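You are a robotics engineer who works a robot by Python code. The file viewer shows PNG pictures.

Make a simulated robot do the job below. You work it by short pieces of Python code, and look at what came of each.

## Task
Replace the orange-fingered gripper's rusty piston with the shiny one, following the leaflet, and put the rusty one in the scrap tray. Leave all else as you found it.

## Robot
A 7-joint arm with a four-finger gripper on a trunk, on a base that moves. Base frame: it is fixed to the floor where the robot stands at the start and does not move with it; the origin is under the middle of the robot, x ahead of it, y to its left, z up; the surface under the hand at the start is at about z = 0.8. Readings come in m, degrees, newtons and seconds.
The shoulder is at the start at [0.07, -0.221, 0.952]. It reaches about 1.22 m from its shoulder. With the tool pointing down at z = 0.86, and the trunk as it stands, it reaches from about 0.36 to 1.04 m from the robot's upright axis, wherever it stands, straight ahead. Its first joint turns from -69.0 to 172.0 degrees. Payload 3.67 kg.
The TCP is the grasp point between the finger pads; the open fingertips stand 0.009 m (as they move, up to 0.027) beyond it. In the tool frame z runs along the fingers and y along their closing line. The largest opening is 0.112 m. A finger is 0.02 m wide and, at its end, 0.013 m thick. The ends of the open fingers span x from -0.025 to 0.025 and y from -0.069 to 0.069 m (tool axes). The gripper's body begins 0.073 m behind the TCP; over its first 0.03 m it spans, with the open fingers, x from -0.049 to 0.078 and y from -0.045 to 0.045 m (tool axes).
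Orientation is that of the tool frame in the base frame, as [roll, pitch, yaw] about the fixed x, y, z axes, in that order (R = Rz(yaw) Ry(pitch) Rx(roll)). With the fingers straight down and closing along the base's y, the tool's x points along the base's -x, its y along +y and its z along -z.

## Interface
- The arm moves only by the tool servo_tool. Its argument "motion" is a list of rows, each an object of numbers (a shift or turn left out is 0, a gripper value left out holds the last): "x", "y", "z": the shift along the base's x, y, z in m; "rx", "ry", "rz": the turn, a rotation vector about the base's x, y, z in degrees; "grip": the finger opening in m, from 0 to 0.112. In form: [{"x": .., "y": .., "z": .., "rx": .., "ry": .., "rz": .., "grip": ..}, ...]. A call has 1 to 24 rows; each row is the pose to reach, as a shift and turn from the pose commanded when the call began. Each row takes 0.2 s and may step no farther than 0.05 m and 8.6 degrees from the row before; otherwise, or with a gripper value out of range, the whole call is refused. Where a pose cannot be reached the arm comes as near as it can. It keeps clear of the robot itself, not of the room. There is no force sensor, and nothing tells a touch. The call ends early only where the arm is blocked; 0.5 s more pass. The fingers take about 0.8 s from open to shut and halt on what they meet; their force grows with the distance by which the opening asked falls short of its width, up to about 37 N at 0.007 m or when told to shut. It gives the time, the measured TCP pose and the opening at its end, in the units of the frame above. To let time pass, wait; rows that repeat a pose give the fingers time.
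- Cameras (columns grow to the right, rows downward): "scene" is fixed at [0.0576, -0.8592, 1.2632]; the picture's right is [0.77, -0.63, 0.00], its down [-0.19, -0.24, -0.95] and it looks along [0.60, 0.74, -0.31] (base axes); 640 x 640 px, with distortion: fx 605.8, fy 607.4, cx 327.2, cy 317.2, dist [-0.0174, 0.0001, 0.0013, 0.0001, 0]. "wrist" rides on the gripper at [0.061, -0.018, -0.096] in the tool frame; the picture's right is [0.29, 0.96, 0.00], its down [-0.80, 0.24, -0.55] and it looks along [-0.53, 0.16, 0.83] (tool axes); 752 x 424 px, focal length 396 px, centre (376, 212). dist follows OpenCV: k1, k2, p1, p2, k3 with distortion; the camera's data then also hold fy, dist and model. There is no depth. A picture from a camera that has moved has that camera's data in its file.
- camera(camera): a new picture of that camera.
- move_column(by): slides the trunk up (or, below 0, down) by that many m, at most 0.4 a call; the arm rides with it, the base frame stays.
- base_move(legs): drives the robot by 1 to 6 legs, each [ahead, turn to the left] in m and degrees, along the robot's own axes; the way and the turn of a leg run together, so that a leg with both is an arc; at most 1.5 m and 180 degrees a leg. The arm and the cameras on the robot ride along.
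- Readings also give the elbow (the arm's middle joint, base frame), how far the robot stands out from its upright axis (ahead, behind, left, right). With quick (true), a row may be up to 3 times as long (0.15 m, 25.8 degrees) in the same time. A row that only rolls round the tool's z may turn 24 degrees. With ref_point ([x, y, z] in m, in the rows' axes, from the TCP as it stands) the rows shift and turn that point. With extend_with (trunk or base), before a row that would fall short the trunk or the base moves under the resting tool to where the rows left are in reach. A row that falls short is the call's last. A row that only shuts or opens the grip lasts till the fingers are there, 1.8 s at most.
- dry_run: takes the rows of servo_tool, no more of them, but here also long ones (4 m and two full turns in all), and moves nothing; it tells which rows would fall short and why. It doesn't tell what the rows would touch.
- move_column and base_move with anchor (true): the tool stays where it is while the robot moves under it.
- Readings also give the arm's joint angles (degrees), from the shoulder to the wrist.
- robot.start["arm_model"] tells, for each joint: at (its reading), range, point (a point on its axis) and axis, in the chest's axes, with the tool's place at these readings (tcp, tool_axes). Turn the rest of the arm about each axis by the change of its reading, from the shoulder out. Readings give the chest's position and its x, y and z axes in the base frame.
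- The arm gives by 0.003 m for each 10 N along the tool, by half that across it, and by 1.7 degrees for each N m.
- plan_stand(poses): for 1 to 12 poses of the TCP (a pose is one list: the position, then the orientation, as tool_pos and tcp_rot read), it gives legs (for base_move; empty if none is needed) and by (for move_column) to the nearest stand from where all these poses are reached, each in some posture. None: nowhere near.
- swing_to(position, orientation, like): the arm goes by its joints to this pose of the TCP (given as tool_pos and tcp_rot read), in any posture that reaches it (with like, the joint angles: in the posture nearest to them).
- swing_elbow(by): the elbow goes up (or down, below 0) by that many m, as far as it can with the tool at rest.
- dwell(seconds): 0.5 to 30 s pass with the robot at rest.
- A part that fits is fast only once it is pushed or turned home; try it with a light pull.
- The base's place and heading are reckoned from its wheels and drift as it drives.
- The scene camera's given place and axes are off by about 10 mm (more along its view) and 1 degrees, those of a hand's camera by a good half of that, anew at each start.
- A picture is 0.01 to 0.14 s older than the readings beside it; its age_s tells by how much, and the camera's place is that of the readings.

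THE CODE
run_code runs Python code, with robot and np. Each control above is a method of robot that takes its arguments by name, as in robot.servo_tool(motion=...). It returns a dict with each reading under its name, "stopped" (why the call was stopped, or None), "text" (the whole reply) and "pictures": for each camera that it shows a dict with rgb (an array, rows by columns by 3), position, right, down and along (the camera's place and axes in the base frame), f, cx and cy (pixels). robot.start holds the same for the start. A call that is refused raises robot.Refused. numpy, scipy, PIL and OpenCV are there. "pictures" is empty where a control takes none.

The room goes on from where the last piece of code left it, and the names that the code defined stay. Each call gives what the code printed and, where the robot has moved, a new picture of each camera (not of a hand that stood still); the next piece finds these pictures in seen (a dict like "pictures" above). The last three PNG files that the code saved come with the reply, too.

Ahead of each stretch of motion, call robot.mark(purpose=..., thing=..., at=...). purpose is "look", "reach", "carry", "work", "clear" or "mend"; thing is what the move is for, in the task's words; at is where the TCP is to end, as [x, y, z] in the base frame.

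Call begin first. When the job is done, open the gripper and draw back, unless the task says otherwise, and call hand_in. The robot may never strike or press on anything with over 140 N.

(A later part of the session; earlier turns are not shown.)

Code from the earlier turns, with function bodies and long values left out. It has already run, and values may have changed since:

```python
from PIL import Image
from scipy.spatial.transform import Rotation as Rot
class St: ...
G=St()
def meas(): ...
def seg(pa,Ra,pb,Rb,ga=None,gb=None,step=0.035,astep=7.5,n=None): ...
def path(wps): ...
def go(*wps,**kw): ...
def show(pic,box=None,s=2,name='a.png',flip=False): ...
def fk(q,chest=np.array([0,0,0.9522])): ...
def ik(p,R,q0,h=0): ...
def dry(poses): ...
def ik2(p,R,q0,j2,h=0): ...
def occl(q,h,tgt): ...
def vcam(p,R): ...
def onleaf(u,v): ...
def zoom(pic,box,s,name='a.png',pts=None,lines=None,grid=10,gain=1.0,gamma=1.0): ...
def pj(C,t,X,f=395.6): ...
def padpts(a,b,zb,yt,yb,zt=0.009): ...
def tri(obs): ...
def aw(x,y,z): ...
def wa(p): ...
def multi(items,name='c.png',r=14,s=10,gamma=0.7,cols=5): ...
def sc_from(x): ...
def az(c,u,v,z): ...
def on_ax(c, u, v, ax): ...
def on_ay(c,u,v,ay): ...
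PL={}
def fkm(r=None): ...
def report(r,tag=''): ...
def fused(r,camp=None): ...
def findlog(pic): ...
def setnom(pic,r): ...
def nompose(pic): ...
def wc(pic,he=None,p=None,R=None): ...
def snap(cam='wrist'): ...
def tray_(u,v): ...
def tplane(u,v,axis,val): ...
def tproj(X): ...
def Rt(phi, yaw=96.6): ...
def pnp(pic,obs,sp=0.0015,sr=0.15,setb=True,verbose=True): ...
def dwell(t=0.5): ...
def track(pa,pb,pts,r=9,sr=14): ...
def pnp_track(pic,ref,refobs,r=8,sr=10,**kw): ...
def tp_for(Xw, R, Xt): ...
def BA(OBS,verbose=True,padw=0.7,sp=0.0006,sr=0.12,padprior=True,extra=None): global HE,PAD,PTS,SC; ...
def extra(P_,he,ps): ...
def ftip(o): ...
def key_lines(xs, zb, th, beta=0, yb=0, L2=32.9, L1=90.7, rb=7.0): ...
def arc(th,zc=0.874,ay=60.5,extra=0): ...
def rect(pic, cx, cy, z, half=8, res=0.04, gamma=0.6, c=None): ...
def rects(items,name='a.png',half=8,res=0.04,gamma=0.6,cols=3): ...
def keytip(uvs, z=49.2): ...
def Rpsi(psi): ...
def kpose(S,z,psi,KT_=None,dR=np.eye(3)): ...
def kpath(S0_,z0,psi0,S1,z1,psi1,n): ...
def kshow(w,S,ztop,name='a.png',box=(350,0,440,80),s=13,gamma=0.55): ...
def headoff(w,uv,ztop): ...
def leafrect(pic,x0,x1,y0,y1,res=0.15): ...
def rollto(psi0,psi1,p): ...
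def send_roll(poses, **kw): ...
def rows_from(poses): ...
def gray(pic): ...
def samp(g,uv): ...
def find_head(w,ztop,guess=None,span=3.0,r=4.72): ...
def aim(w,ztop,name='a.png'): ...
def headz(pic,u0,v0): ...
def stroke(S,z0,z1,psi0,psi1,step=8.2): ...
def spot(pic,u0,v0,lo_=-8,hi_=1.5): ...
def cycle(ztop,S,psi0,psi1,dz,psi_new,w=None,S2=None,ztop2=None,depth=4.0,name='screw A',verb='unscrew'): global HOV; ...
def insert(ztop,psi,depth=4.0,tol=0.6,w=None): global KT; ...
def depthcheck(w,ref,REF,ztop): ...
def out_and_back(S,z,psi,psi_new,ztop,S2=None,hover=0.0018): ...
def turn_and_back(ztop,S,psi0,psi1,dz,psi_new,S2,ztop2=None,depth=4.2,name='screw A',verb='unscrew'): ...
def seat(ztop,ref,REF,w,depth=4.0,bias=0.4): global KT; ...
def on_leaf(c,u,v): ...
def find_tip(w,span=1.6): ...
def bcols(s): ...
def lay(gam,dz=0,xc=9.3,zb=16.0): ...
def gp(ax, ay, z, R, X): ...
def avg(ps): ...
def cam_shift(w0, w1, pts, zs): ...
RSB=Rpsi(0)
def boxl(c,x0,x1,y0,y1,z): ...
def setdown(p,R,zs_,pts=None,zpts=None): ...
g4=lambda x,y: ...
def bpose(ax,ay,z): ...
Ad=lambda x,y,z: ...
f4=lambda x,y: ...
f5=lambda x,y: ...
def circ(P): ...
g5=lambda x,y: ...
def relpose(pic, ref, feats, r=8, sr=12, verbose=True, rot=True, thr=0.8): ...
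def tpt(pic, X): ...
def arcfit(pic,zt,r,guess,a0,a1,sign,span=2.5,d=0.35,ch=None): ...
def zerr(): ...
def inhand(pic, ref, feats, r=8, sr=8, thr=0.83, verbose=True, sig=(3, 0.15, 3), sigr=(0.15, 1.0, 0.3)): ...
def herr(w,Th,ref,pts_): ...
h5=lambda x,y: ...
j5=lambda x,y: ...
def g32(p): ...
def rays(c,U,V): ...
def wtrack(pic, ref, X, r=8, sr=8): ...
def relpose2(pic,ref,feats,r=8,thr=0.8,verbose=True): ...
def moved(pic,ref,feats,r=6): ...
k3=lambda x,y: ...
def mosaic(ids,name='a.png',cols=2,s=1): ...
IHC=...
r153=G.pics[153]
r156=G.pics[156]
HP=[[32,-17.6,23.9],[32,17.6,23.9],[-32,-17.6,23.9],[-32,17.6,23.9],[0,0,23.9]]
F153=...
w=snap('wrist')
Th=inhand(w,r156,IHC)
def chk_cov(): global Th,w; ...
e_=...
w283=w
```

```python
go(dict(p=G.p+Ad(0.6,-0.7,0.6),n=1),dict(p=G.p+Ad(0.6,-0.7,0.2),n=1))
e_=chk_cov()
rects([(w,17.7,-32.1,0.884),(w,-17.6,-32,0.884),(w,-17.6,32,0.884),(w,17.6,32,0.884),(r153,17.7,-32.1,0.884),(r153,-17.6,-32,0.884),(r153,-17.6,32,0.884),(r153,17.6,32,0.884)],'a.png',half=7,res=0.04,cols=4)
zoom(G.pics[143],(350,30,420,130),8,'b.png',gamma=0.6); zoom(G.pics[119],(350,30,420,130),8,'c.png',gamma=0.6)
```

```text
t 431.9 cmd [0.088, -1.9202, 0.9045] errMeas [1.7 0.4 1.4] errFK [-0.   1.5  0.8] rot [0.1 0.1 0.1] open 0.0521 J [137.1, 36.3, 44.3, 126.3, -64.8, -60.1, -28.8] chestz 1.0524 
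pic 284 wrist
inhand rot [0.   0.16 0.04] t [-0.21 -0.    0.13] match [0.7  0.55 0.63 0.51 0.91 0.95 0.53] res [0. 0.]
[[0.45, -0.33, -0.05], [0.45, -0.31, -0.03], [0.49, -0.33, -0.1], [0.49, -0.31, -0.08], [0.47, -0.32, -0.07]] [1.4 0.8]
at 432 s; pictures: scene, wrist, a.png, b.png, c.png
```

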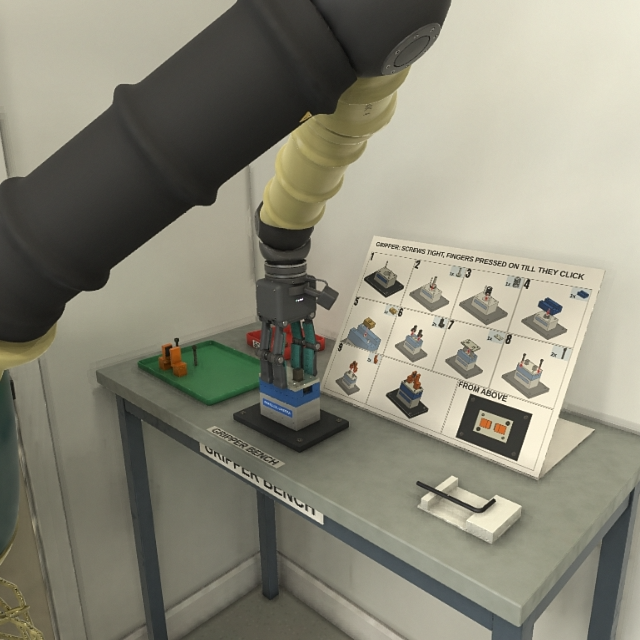

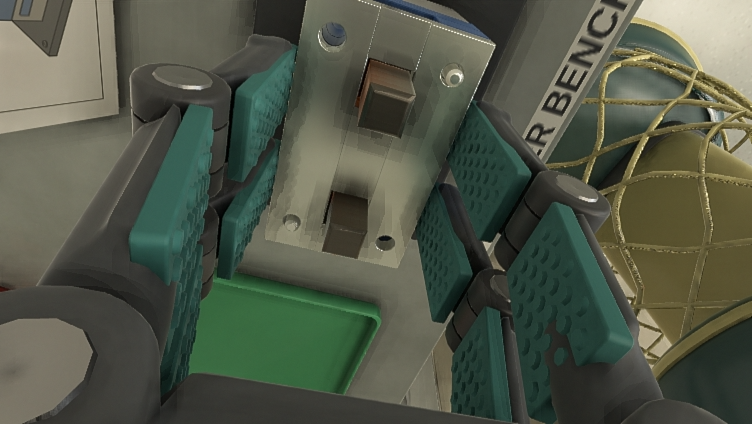

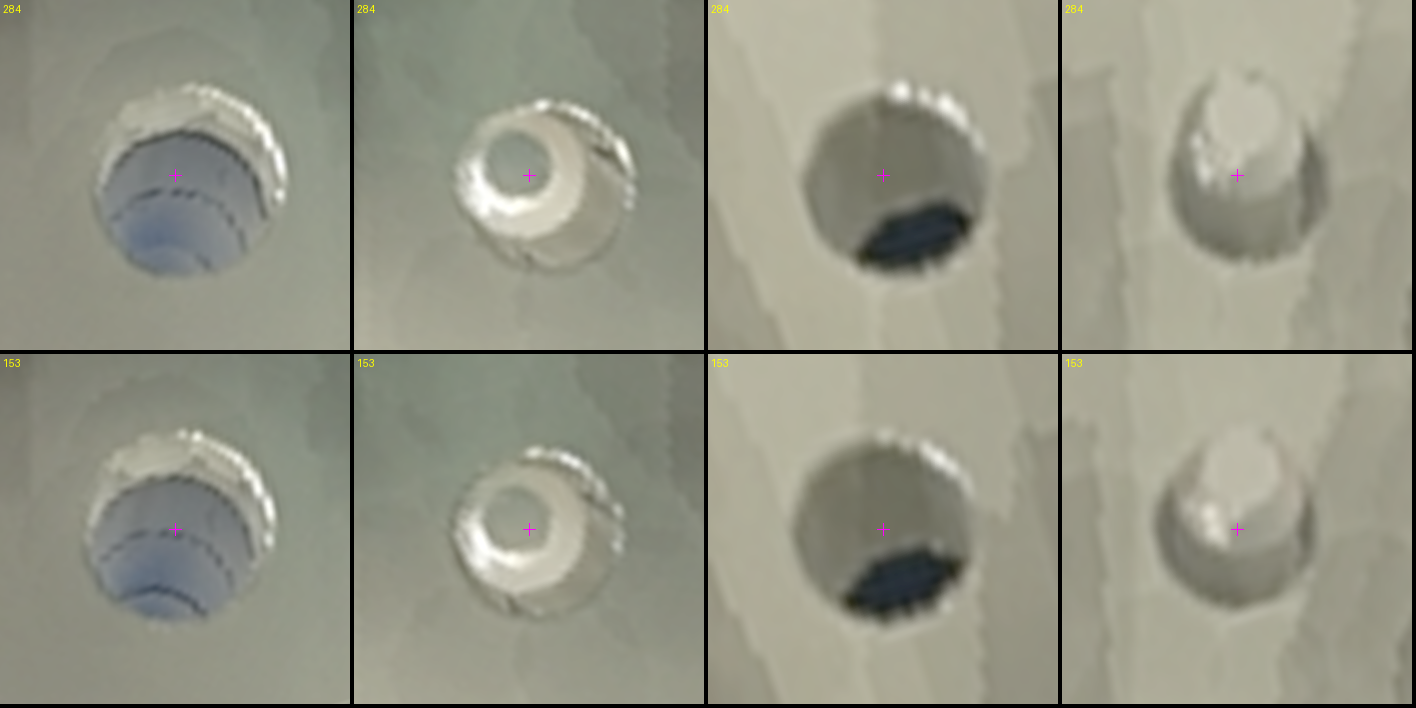

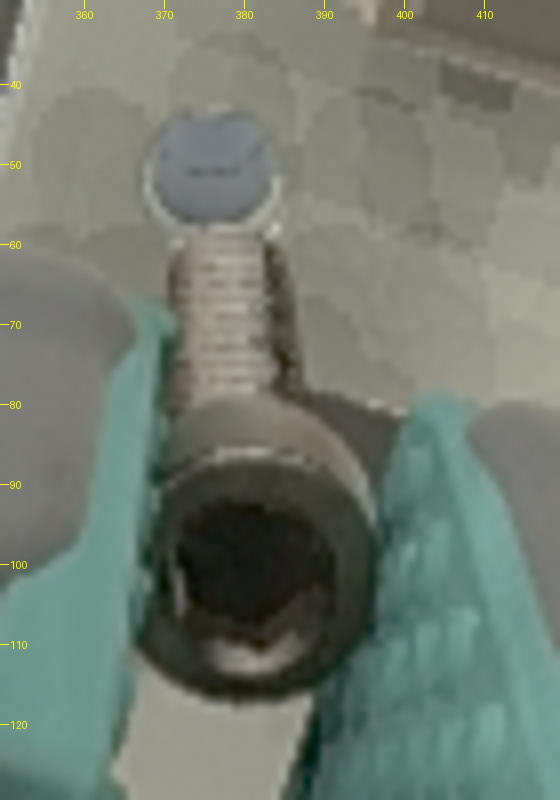

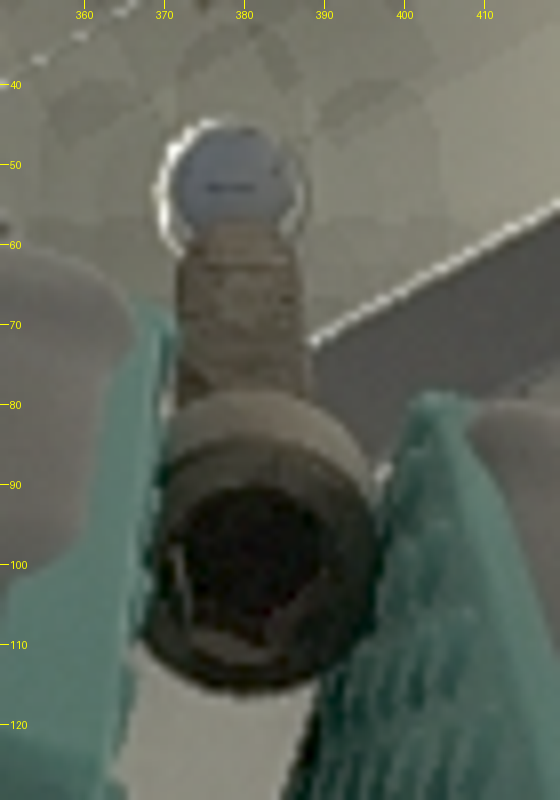

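```python
robot.mark(purpose='clear',thing='cover',at=aw(0,-1,0.938).tolist())
go(dict(g=0.064,n=1),quiet=True)
go(dict(p=aw(0,-1.5,0.92),step=0.012),dict(p=aw(0,-1,0.938),n=1),quiet=True)
wcov=snap('wrist')
robot.mark(purpose='reach',thing='screw',at=PL['sB'].tolist())
go(dict(p=aw(25,130,0.935),R=Rpsi(52),g=0.04),dict(p=aw(50,300,0.897),R=Rpsi(3),g=0.02),dict(p=aw(53.5,318,0.880),R=RSB,step=0.014))
w=snap('wrist'); mosaic([wcov['id'],w['id'],148,149],'a.png')
```

```text
pic 285 wrist
 t 437.2 cmd [53.5, 318.0, 0.88] errMeas [ 0.3  0.1 -0.2] errFK [-0.9  1.6  0.7] rot [-0.4  0.  -0.1] open 0.0203 J [138.8, -7.8, 45.5, 104.8, -34.5, -45.3, 60.2] chestz 1.0516 
pic 286 wrist
at 437 s; pictures: scene, wrist, a.png
```

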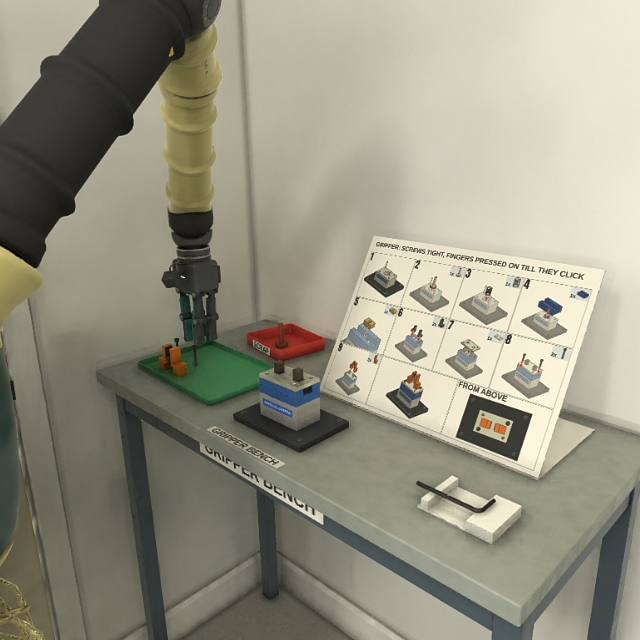

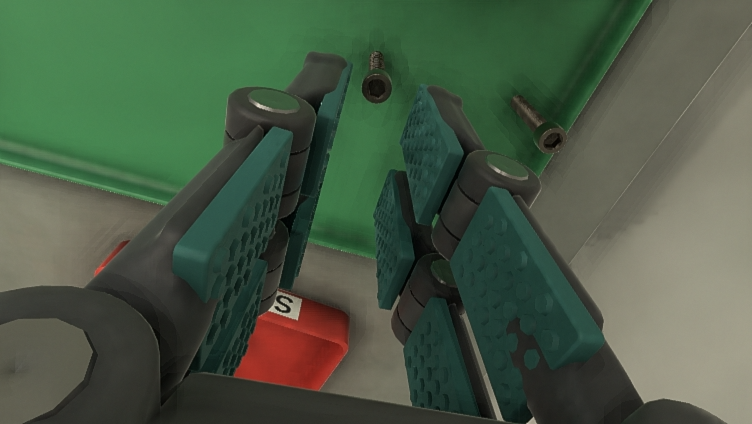

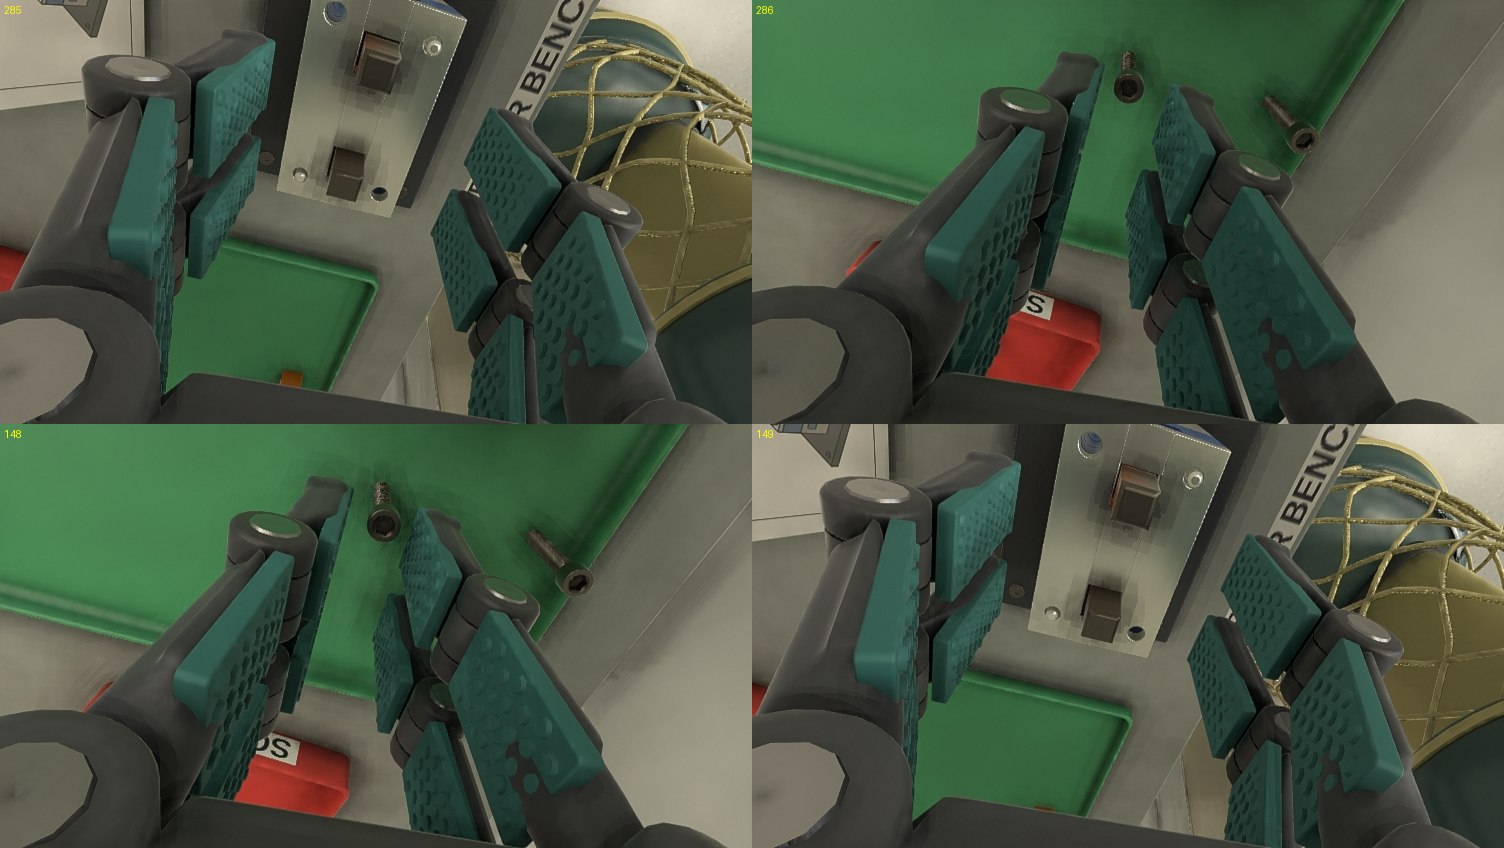

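```python
def head_t(pic,zt,guess=(18.6,0.4),span=3.0):
    return find_head(pic,pic['np'][2]-zt/1000,guess,span)
for i in (142,143,147,148,116,119,139): print(i,head_t(G.pics[i],19.3))
h0,_=head_t(G.pics[148],19.3); zhead=G.pics[148]['np'][2]-0.0193
h,sc_=find_head(w,zhead,(18.6,0.4)); print('now',h,sc_,zhead)
zoom(w,(350,30,420,130),8,'a.png',gamma=0.6,pts=tproj(np.array([h+4.72*np.array([np.cos(a),np.sin(a),0]) for a in np.radians(np.arange(0,360,45))])))
```

```text
142 (array([18.35,  0.  , 19.3 ]), np.float64(0.284046756687282))
143 (array([18.55,  0.25, 19.3 ]), np.float64(0.2919876909279322))
147 (array([18.45, -0.1 , 19.3 ]), np.float64(0.24423680533219075))
148 (array([18.6,  0.8, 19.3]), np.float64(0.2209203316009922))
116 (array([19.15,  0.05, 19.3 ]), np.float64(0.27375596766919674))
119 (array([19.25,  0.05, 19.3 ]), np.float64(0.2924941018464835))
139 (array([19.05,  0.05, 19.3 ]), np.float64(0.20726625250155525))
now [17.25   -0.95   34.6649] 0.2479268259234654 0.8454509838864043
at 437 s; pictures: a.png
```

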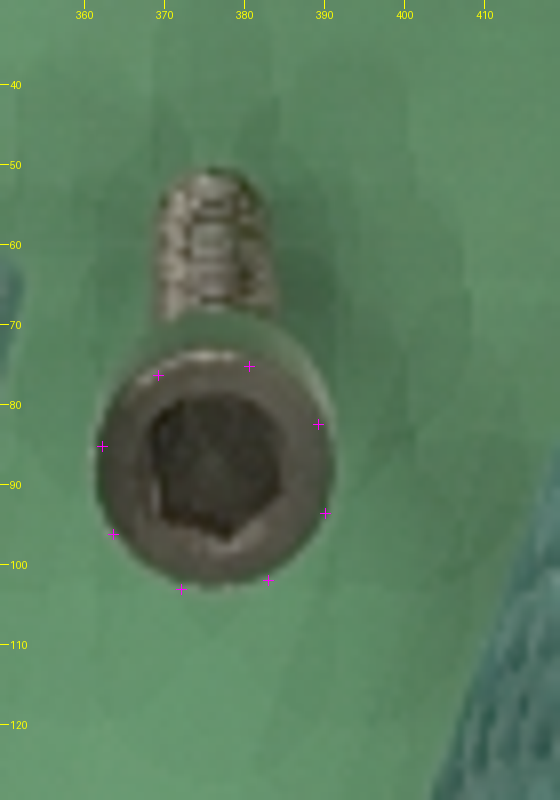

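```python
def tfix(h,want,gain=0.7): return G.R@np.array([h[0]-want[0],h[1]-want[1],0])/1000*gain
pt_=G.p+tfix(h,(18.2,0.0),0.7); pt_[2]=0.8643
go(dict(p=pt_,step=0.005))
w=snap('wrist'); h,sc_=find_head(w,zhead,(18.2,0)); print('now',h,sc_)
show(w,None,1.6,'a.png')
```

```text
t 438.2 cmd [54.165, 317.335, 0.8643] errMeas [ 0.4  0.2 -1.1] errFK [ 0.6  0.9 -0.1] rot [-0.3  0.1 -0.1] open 0.0203 J [137.8, -8.5, 44.5, 104.8, -34.8, -43.8, 60.1] chestz 1.0515 
pic 287 wrist
now [19.35    0.45   18.5609] 0.23187116533808533
at 438 s; pictures: scene, wrist, a.png
```

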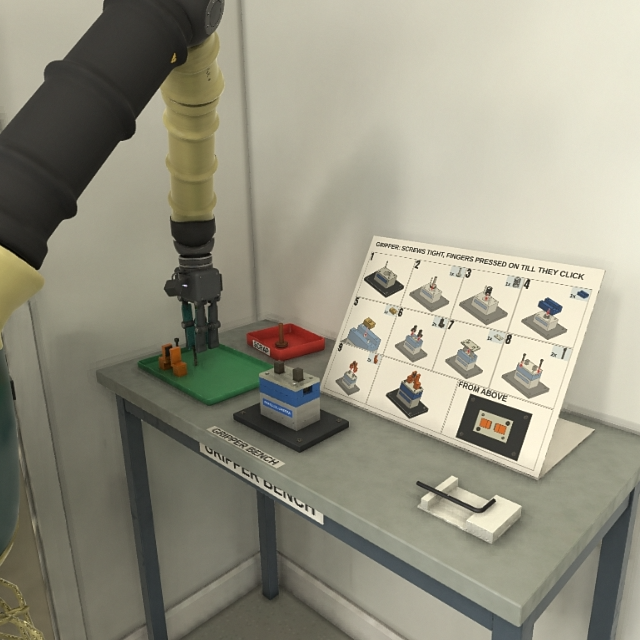

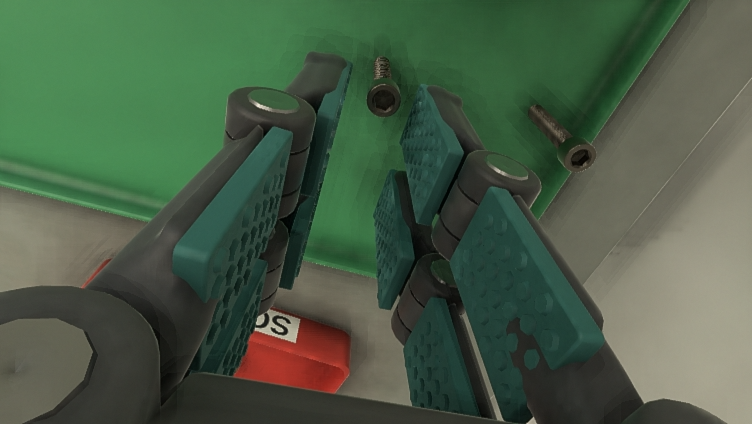

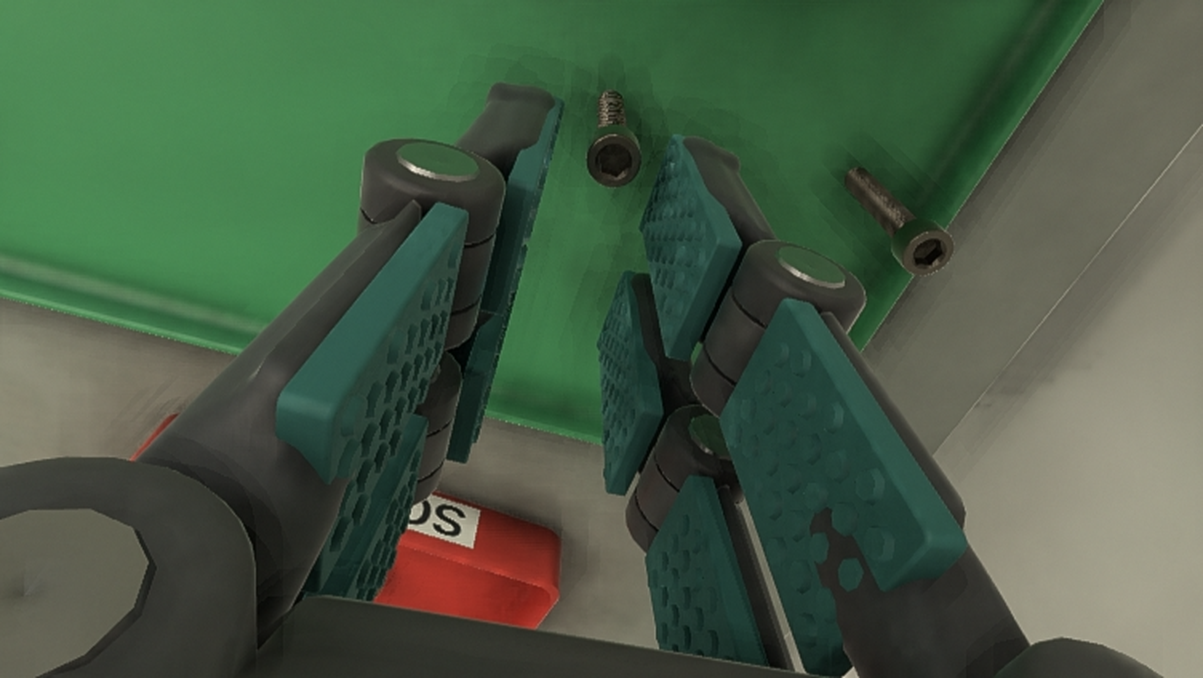

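```python
w287=w
go(dict(g=0.0,n=1))
w=snap('wrist'); print(head_t(w,18.6,(19,0)))
zoom(w,(350,30,420,130),8,'t1.png',gamma=0.6); zoom(w287,(350,30,420,130),8,'t2.png',gamma=0.6); zoom(G.pics[143],(350,30,420,130),8,'t3.png',gamma=0.6)
def hcat(names,out):
    ims=[Image.open(n).copy() for n in names]; im=Image.new('RGB',(sum(i.width+4 for i in ims),max(i.height for i in ims))); x=0
    for i in ims: im.paste(i,(x,0)); x+=i.width+4
    import os
    for n in names: os.remove(n)
    im.save(out)
hcat(['t1.png','t2.png','t3.png'],'a.png')
```

```text
t 438.8 cmd [54.165, 317.335, 0.8643] errMeas [ 0.6 -0.1 -1.2] errFK [ 0.6  0.9 -0.1] rot [-0.3  0.1 -0.1] open 0.01 J [137.8, -8.5, 44.5, 104.8, -34.8, -43.8, 60.1] chestz 1.0515 
pic 288 wrist
(array([19.6 ,  0.25, 18.6 ]), np.float64(0.24787458806348267))
at 439 s; pictures: scene, wrist, a.png
```

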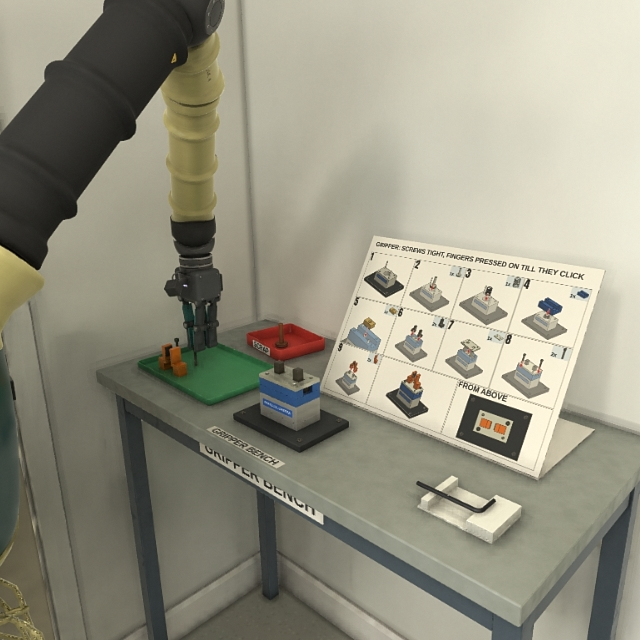

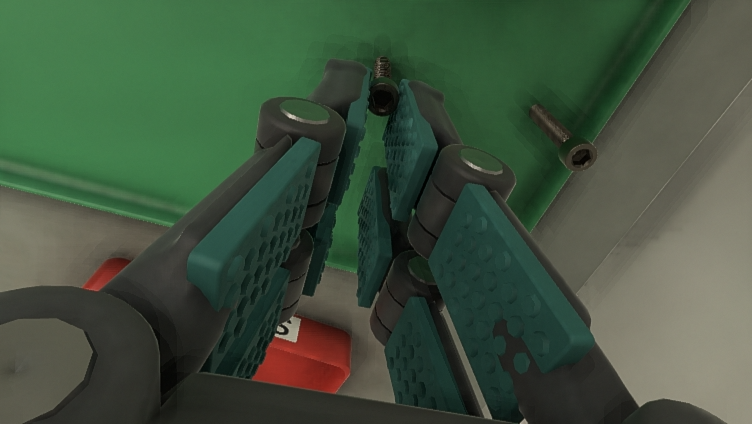

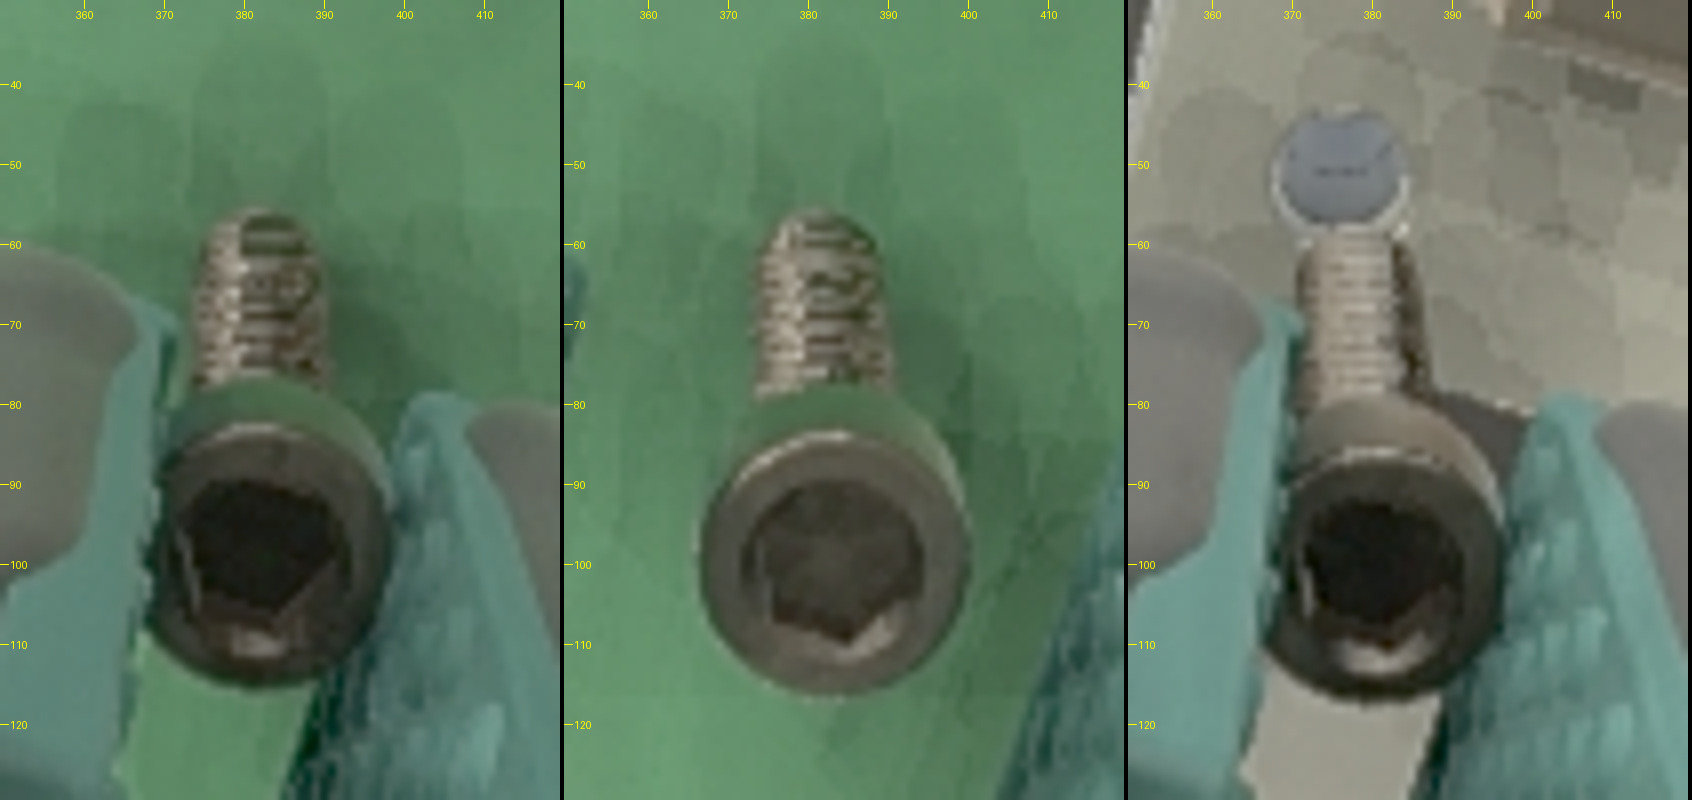

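```python
robot.mark(purpose='carry',thing='screw',at=aw(37.6,-31.9,0.912).tolist())
go(dict(p=G.p+Ad(0,0,12),step=0.007),dict(p=aw(51,265,0.925)),dict(p=aw(44,110,0.965)),dict(p=aw(38,-20,0.965)),dict(p=aw(37.6,-31.9,0.963),n=1),dict(p=aw(37.6,-31.9,0.956),step=0.004))
w=snap('wrist'); print(head_t(w,18.6,(19,0)))
zoom(w,(350,30,420,130),8,'t1.png',gamma=0.6); zoom(G.pics[143],(350,30,420,130),8,'t3.png',gamma=0.6); hcat(['t1.png','t3.png'],'b.png')
mosaic([w['id'],143],'a.png',s=1.2)
```

```text
t 442.6 cmd [37.6, -31.9, 0.956] errMeas [ 0.1  1.  -1.7] errFK [0.5 2.2 0.3] rot [ 0.  -0.1  0. ] open 0.01 J [150.8, 25.2, 28.2, 120.2, -45.2, -51.8, 41.3] chestz 1.0517 
pic 289 wrist
(array([19.5,  0.3, 18.6]), np.float64(0.2775743401865499))
at 443 s; pictures: scene, wrist, b.png, a.png
```

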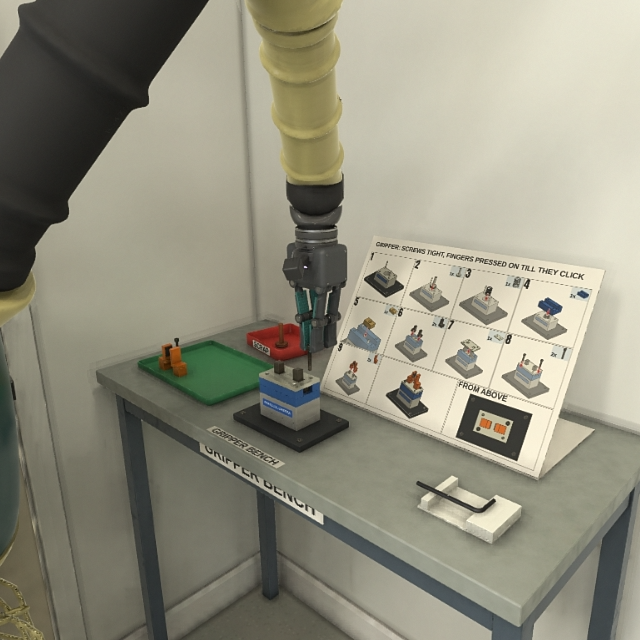

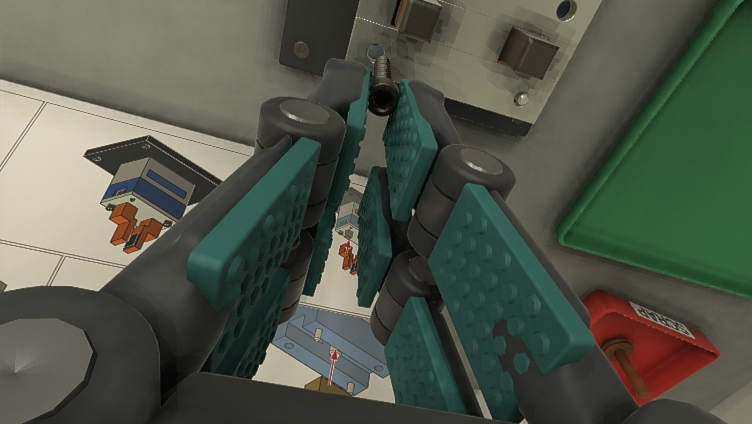

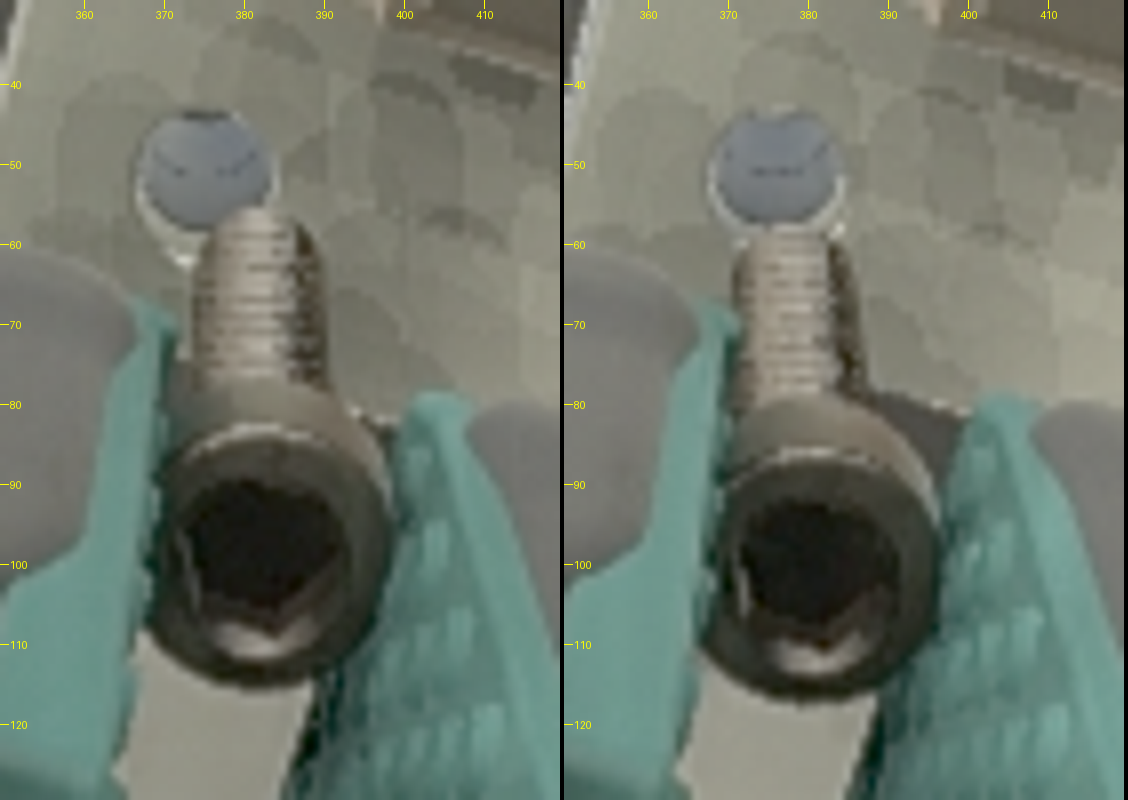

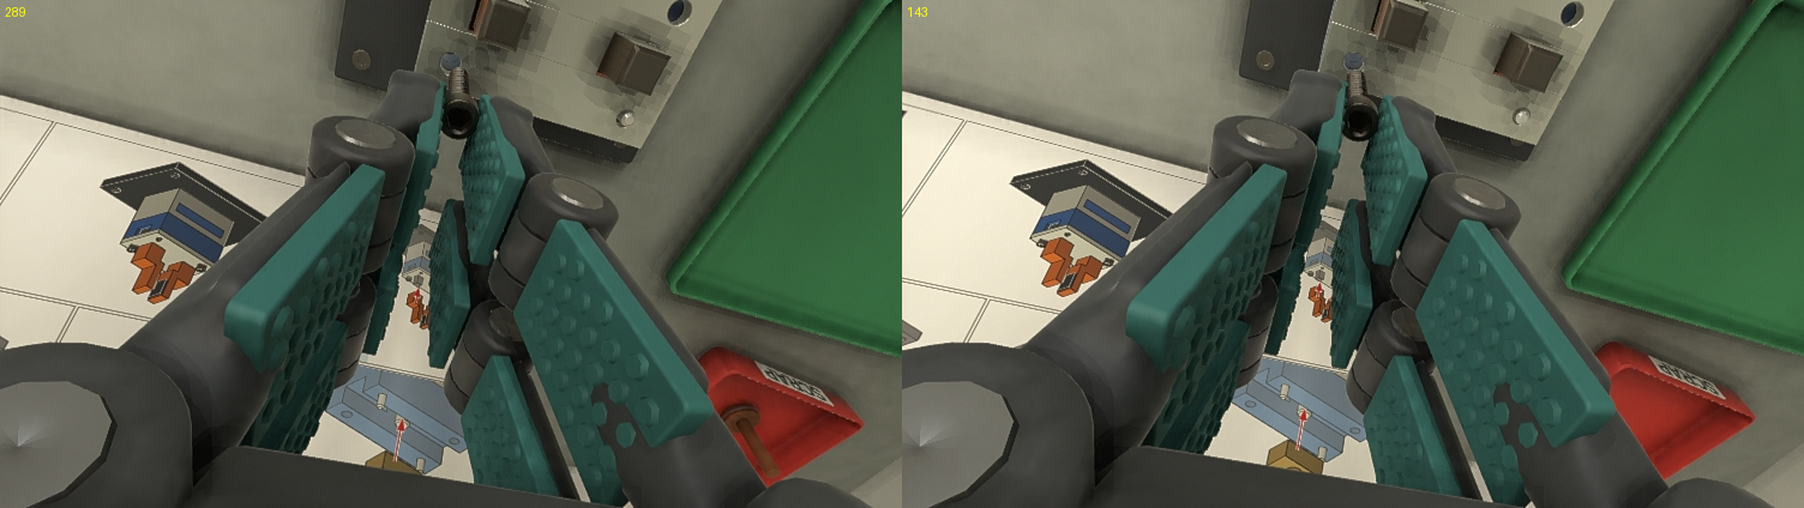

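```python
def ring_fit(pic,zt,guess,r,a0,a1,chan,span=2.5,dr=0.35,clip=(-0.1,0.3)):
    g=chan(np.asarray(pic['rgb']).astype(float))
    an=np.radians(np.arange(a0,a1+1,6)); U=np.c_[np.cos(an),np.sin(an),0*an]; best=(-9,)
    for st,sp_ in ((0.2,span),(0.04,0.24)):
        for x in np.arange(-sp_,sp_+1e-9,st)+guess[0]:
            for y in np.arange(-sp_,sp_+1e-9,st)+guess[1]:
                c=np.array([x,y,zt]); d=samp(g,tproj(c+U*(r+dr)))-samp(g,tproj(c+U*(r-dr))); v=np.clip(d,*clip).mean()
                if v>best[0]: best=(v,x,y)
        guess=best[1:]
    return np.array([best[1],best[2],zt]),best[0]
green=lambda a: np.log((a[...,1]+10)/(a[...,0]+10))
notblue=lambda a: np.log((a[...,0]+10)/(a[...,2]+10))
lum=lambda a: np.log(a.mean(2)+10)
def ringpts(c,r,a0=0,a1=360): return [tuple(q) for q in tproj(np.array([c+r*np.array([np.cos(a),np.sin(a),0]) for a in np.radians(np.arange(a0,a1+1,10))]))]
w288=G.pics[288]; w289=w
for r_ in (2.7,2.85,3.0):
  print(r_,[ring_fit(pc,zt_,(19,0.5),r_,-110,70,green) for pc,zt_ in ((w288,59.0),(w287,59.0),(G.pics[148],59.7),(G.pics[147],59.7))])
tipB,_=ring_fit(w288,59.0,(19,0.5),2.85,-110,70,green)
r143=G.pics[143]
FB143=[((302,50),0.812),((518,97),0.886),((563,236),0.812),((86,150),0.826),((54,102),0.806),((558,12),0.884)]
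for pc in (w289,r143):
    zt_=(pc['np'][2]-0.884)*1000
    print(pc['id'],zt_,ring_fit(pc,zt_,(18,-0.5),3.4,-110,70,notblue))
holeB,_=ring_fit(w289,(w289['np'][2]-0.884)*1000,(18,-0.5),3.4,-110,70,notblue)
hole143,_=ring_fit(r143,(r143['np'][2]-0.884)*1000,(18,-0.5),3.4,-110,70,notblue)
zoom(w289,(355,35,405,85),14,'t1.png',gamma=0.6,lines=[ringpts(holeB,3.4),ringpts(tipB,2.85,-110,70)]); zoom(r143,(355,35,405,85),14,'t3.png',gamma=0.6,lines=[ringpts(hole143,3.4),ringpts(np.array([18.4,0.1,59.7]),2.85,-110,70)]); hcat(['t1.png','t3.png'],'b.png')
```

```text
2.7 [(array([20.3 ,  0.48, 59.  ]), np.float64(0.2586977588411149)), (array([19.78,  0.04, 59.  ]), np.float64(0.26762682346154754)), (array([19.34,  0.28, 59.7 ]), np.float64(0.24648605156300177)), (array([18.7 , -0.84, 59.7 ]), np.float64(0.2304541155668039))]
2.85 [(array([20.14,  0.52, 59.  ]), np.float64(0.26191769320210706)), (array([19.66,  0.08, 59.  ]), np.float64(0.26797321904154664)), (array([19.18,  0.2 , 59.7 ]), np.float64(0.2501338637617478)), (array([18.5, -0.8, 59.7]), np.float64(0.22492299750225414))]
3.0 [(array([19.98,  0.56, 59.  ]), np.float64(0.2620815250554077)), (array([19.42,  0.2 , 59.  ]), np.float64(0.2654172910740396)), (array([19.02,  0.36, 59.7 ]), np.float64(0.25012576332199254)), (array([18.74, -0.56, 59.7 ]), np.float64(0.21710748632786486))]
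289 71.305454659495 (array([20.3   , -2.04  , 71.3055]), np.float64(0.12842378661547776))
143 77.16898355678381 (array([19.34 , -1.4  , 77.169]), np.float64(0.135389940298422))
at 443 s; pictures: b.png
```

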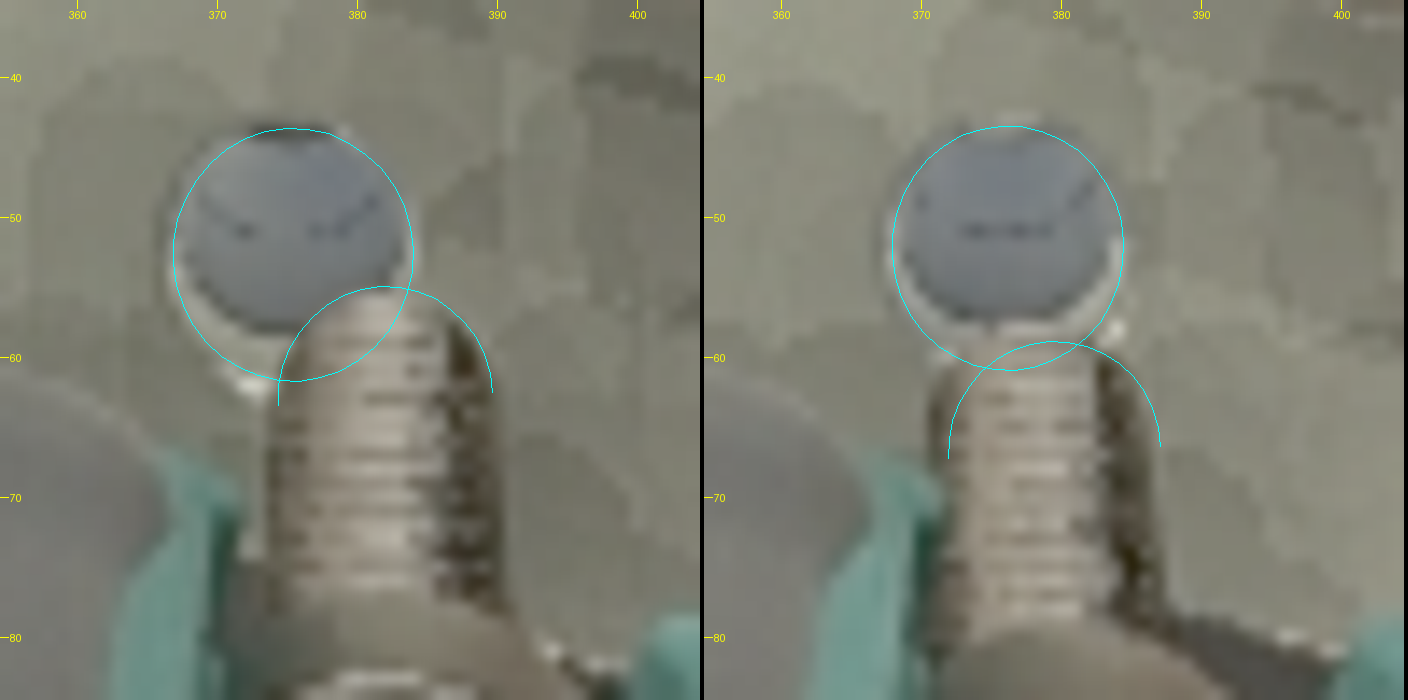

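```python
FB=[((301,49),0.812),((521,99),0.886),((566,12),0.884),((533,122),0.884),((562,238),0.812),((281,62),0.812),((512,28),0.884),((549,78),0.903),((559,48),0.903),((430,40),0.903),((360,17),0.884)]
holeB=np.array([20.2,-2.1,71.3])
HB=tpt(w289,holeB); print('hole A-frame',HB, 'tip',tpt(w289,tipB))
zoom(w289,(250,0,620,260),3.5,'c.png',pts=[f[0] for f in FB],grid=50)
go(dict(p=G.p+Ad(0,-1.9,-4),n=1),dict(p=G.p+Ad(0,-1.9,-9),n=2))
w=snap('wrist'); relpose2(w,w289,FB); print('tip-hole',(tpt(w,tipB)-HB)*[1,1,1000])
def tool_of(pic,a):
    p_,R_=(pic['bp'],pic['bR']) if 'bp' in pic else nompose(pic); return R_.T@(aw(*a)-p_)*1000
zoom(w,(355,35,405,85),14,'b.png',gamma=0.6,lines=[ringpts(tool_of(w,HB),3.4),ringpts(tipB,2.85,-110,70)])
```

```text
hole A-frame [ 17.7748 -32.36     0.884 ] tip [ 17.8247 -29.7522   0.8963]
 t 443.5 cmd [37.6, -33.8, 0.947] errMeas [-0.5  0.7 -1.3] errFK [0.1 1.3 1.2] rot [-0.  -0.1 -0. ] open 0.01 J [150.4, 25.1, 27.6, 120.5, -45.7, -50.9, 41.4] chestz 1.0517 
pic 290 wrist
rel2 290 to 289 dA [-0.34 -2.29 -8.19] drot [-0.06  0.04 -0.03] match [0.79 0.95 0.96 0.92 0.96 0.99 0.99 0.9  0.98 0.98 0.83] res [0.2 0.2 0.2 0.1 0.1 0.1 0.4 0.1 0.2 0.3]
tip-hole [-0.3251  0.2577  4.1285]
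at 444 s; pictures: scene, wrist, c.png, b.png
```

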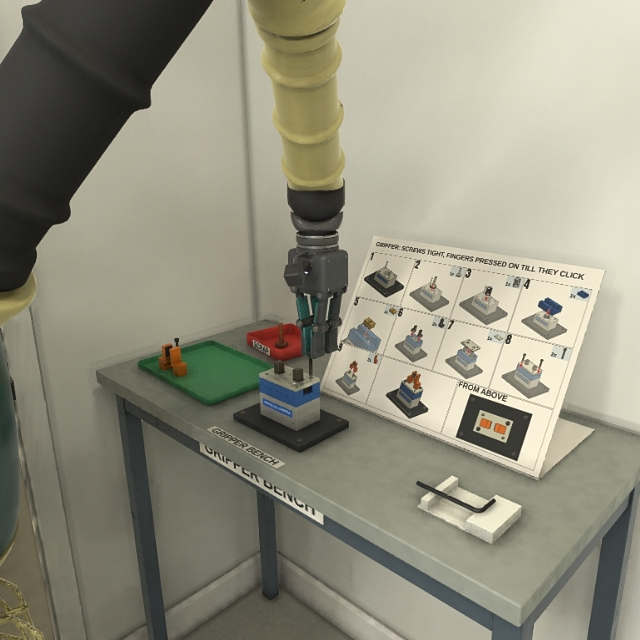

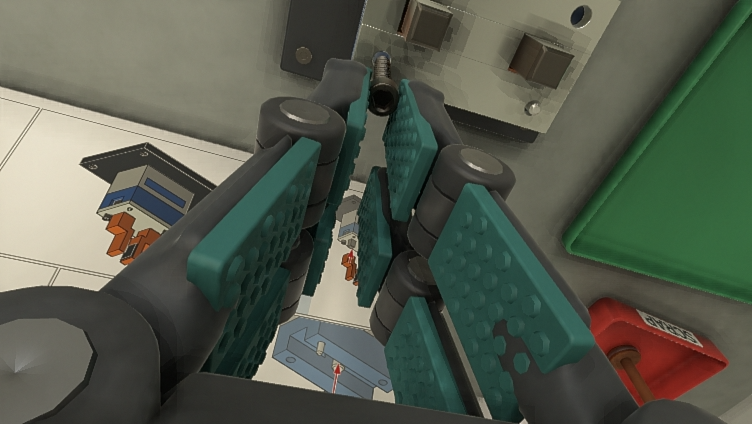

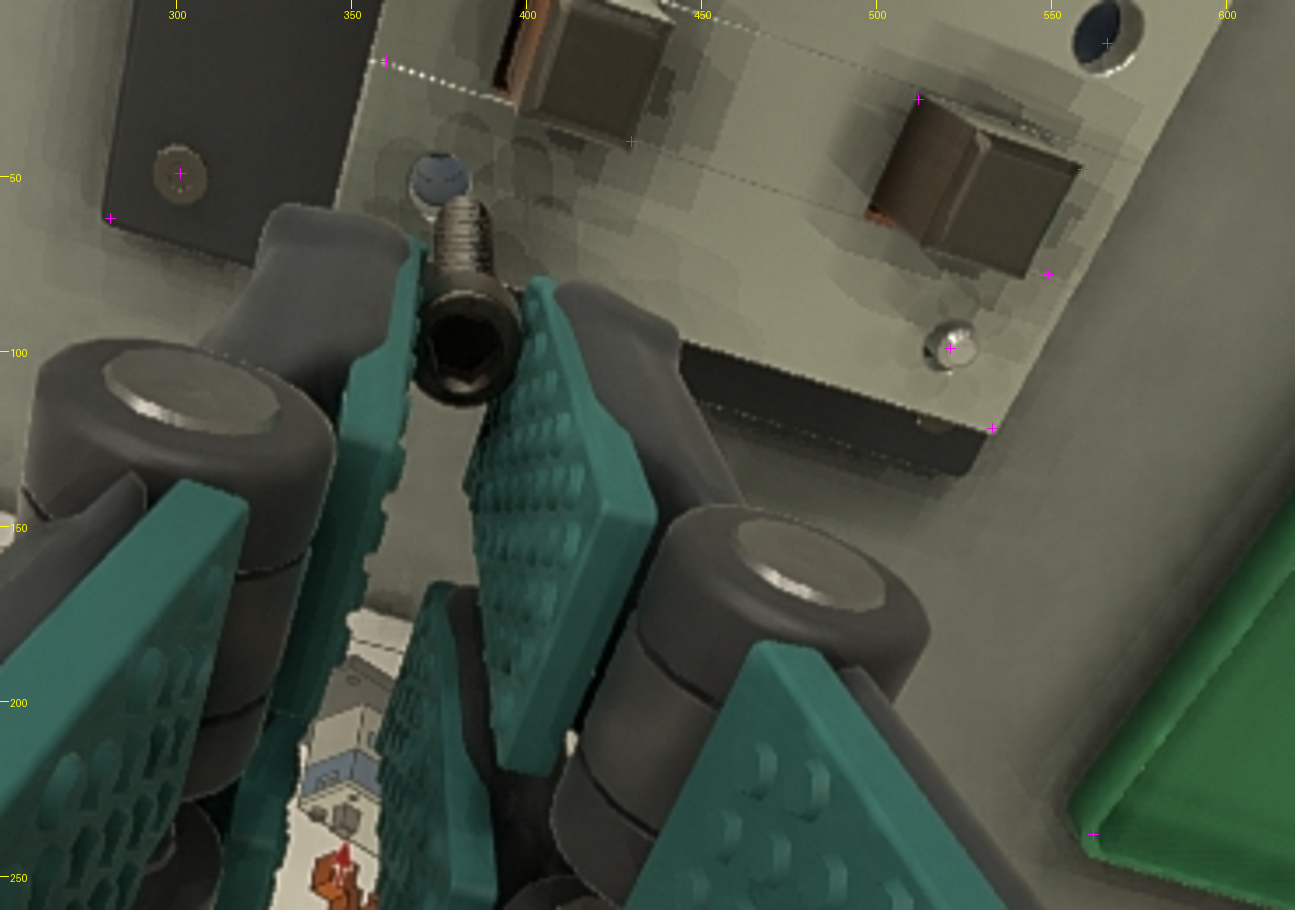

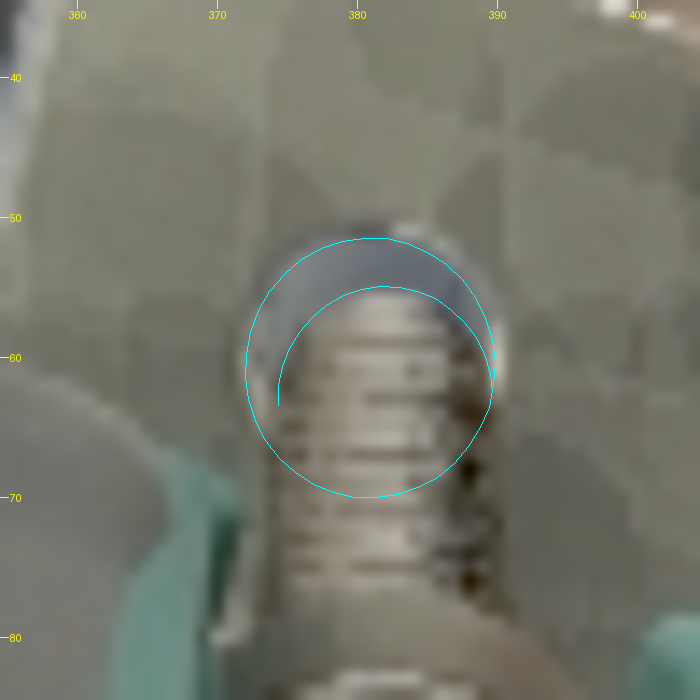

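```python
def chk_scr(ref,F,H,tip,hz=18.6):
    global w
    w=snap('wrist'); relpose2(w,ref,F); h,s_=head_t(w,hz,(19.3,0.2),1.5); e_=(tpt(w,tip)-H)*[1,1,1000]
    print('tip-hole',e_.round(2),'head',h.round(2),round(s_,2),'zerr',np.round(zerr(),1)); return e_,h
go(dict(p=G.p+Ad(0.15,-0.15,-7.5),step=0.0016))
e_,h=chk_scr(w289,FB,HB,tipB)
zoom(w,(350,30,420,130),8,'b.png',gamma=0.6,lines=[ringpts(tool_of(w,HB),3.4)])
```

```text
t 444.8 cmd [37.75, -33.95, 0.9395] errMeas [ 0.6  1.1 -0.9] errFK [0.2 1.8 1.3] rot [ 0.  -0.1  0. ] open 0.01 J [149.9, 24.8, 27.3, 120.7, -46.1, -50.0, 41.6] chestz 1.0517 
pic 291 wrist
rel2 291 to 289 dA [ -0.2   -2.34 -15.24] drot [-0.06 -0.04 -0.02] match [0.73 0.95 0.95 0.94 0.94 0.99 0.98 0.86 0.97 0.98 0.84] res [0.3 0.1 0.1 0.  0.2 0.2 0.7 0.4 0.2 0.4]
tip-hole [-0.1   0.21 -2.95] head [19.55  0.25 18.6 ] 0.27 zerr [-0.9  1.3]
at 445 s; pictures: scene, wrist, b.png
```

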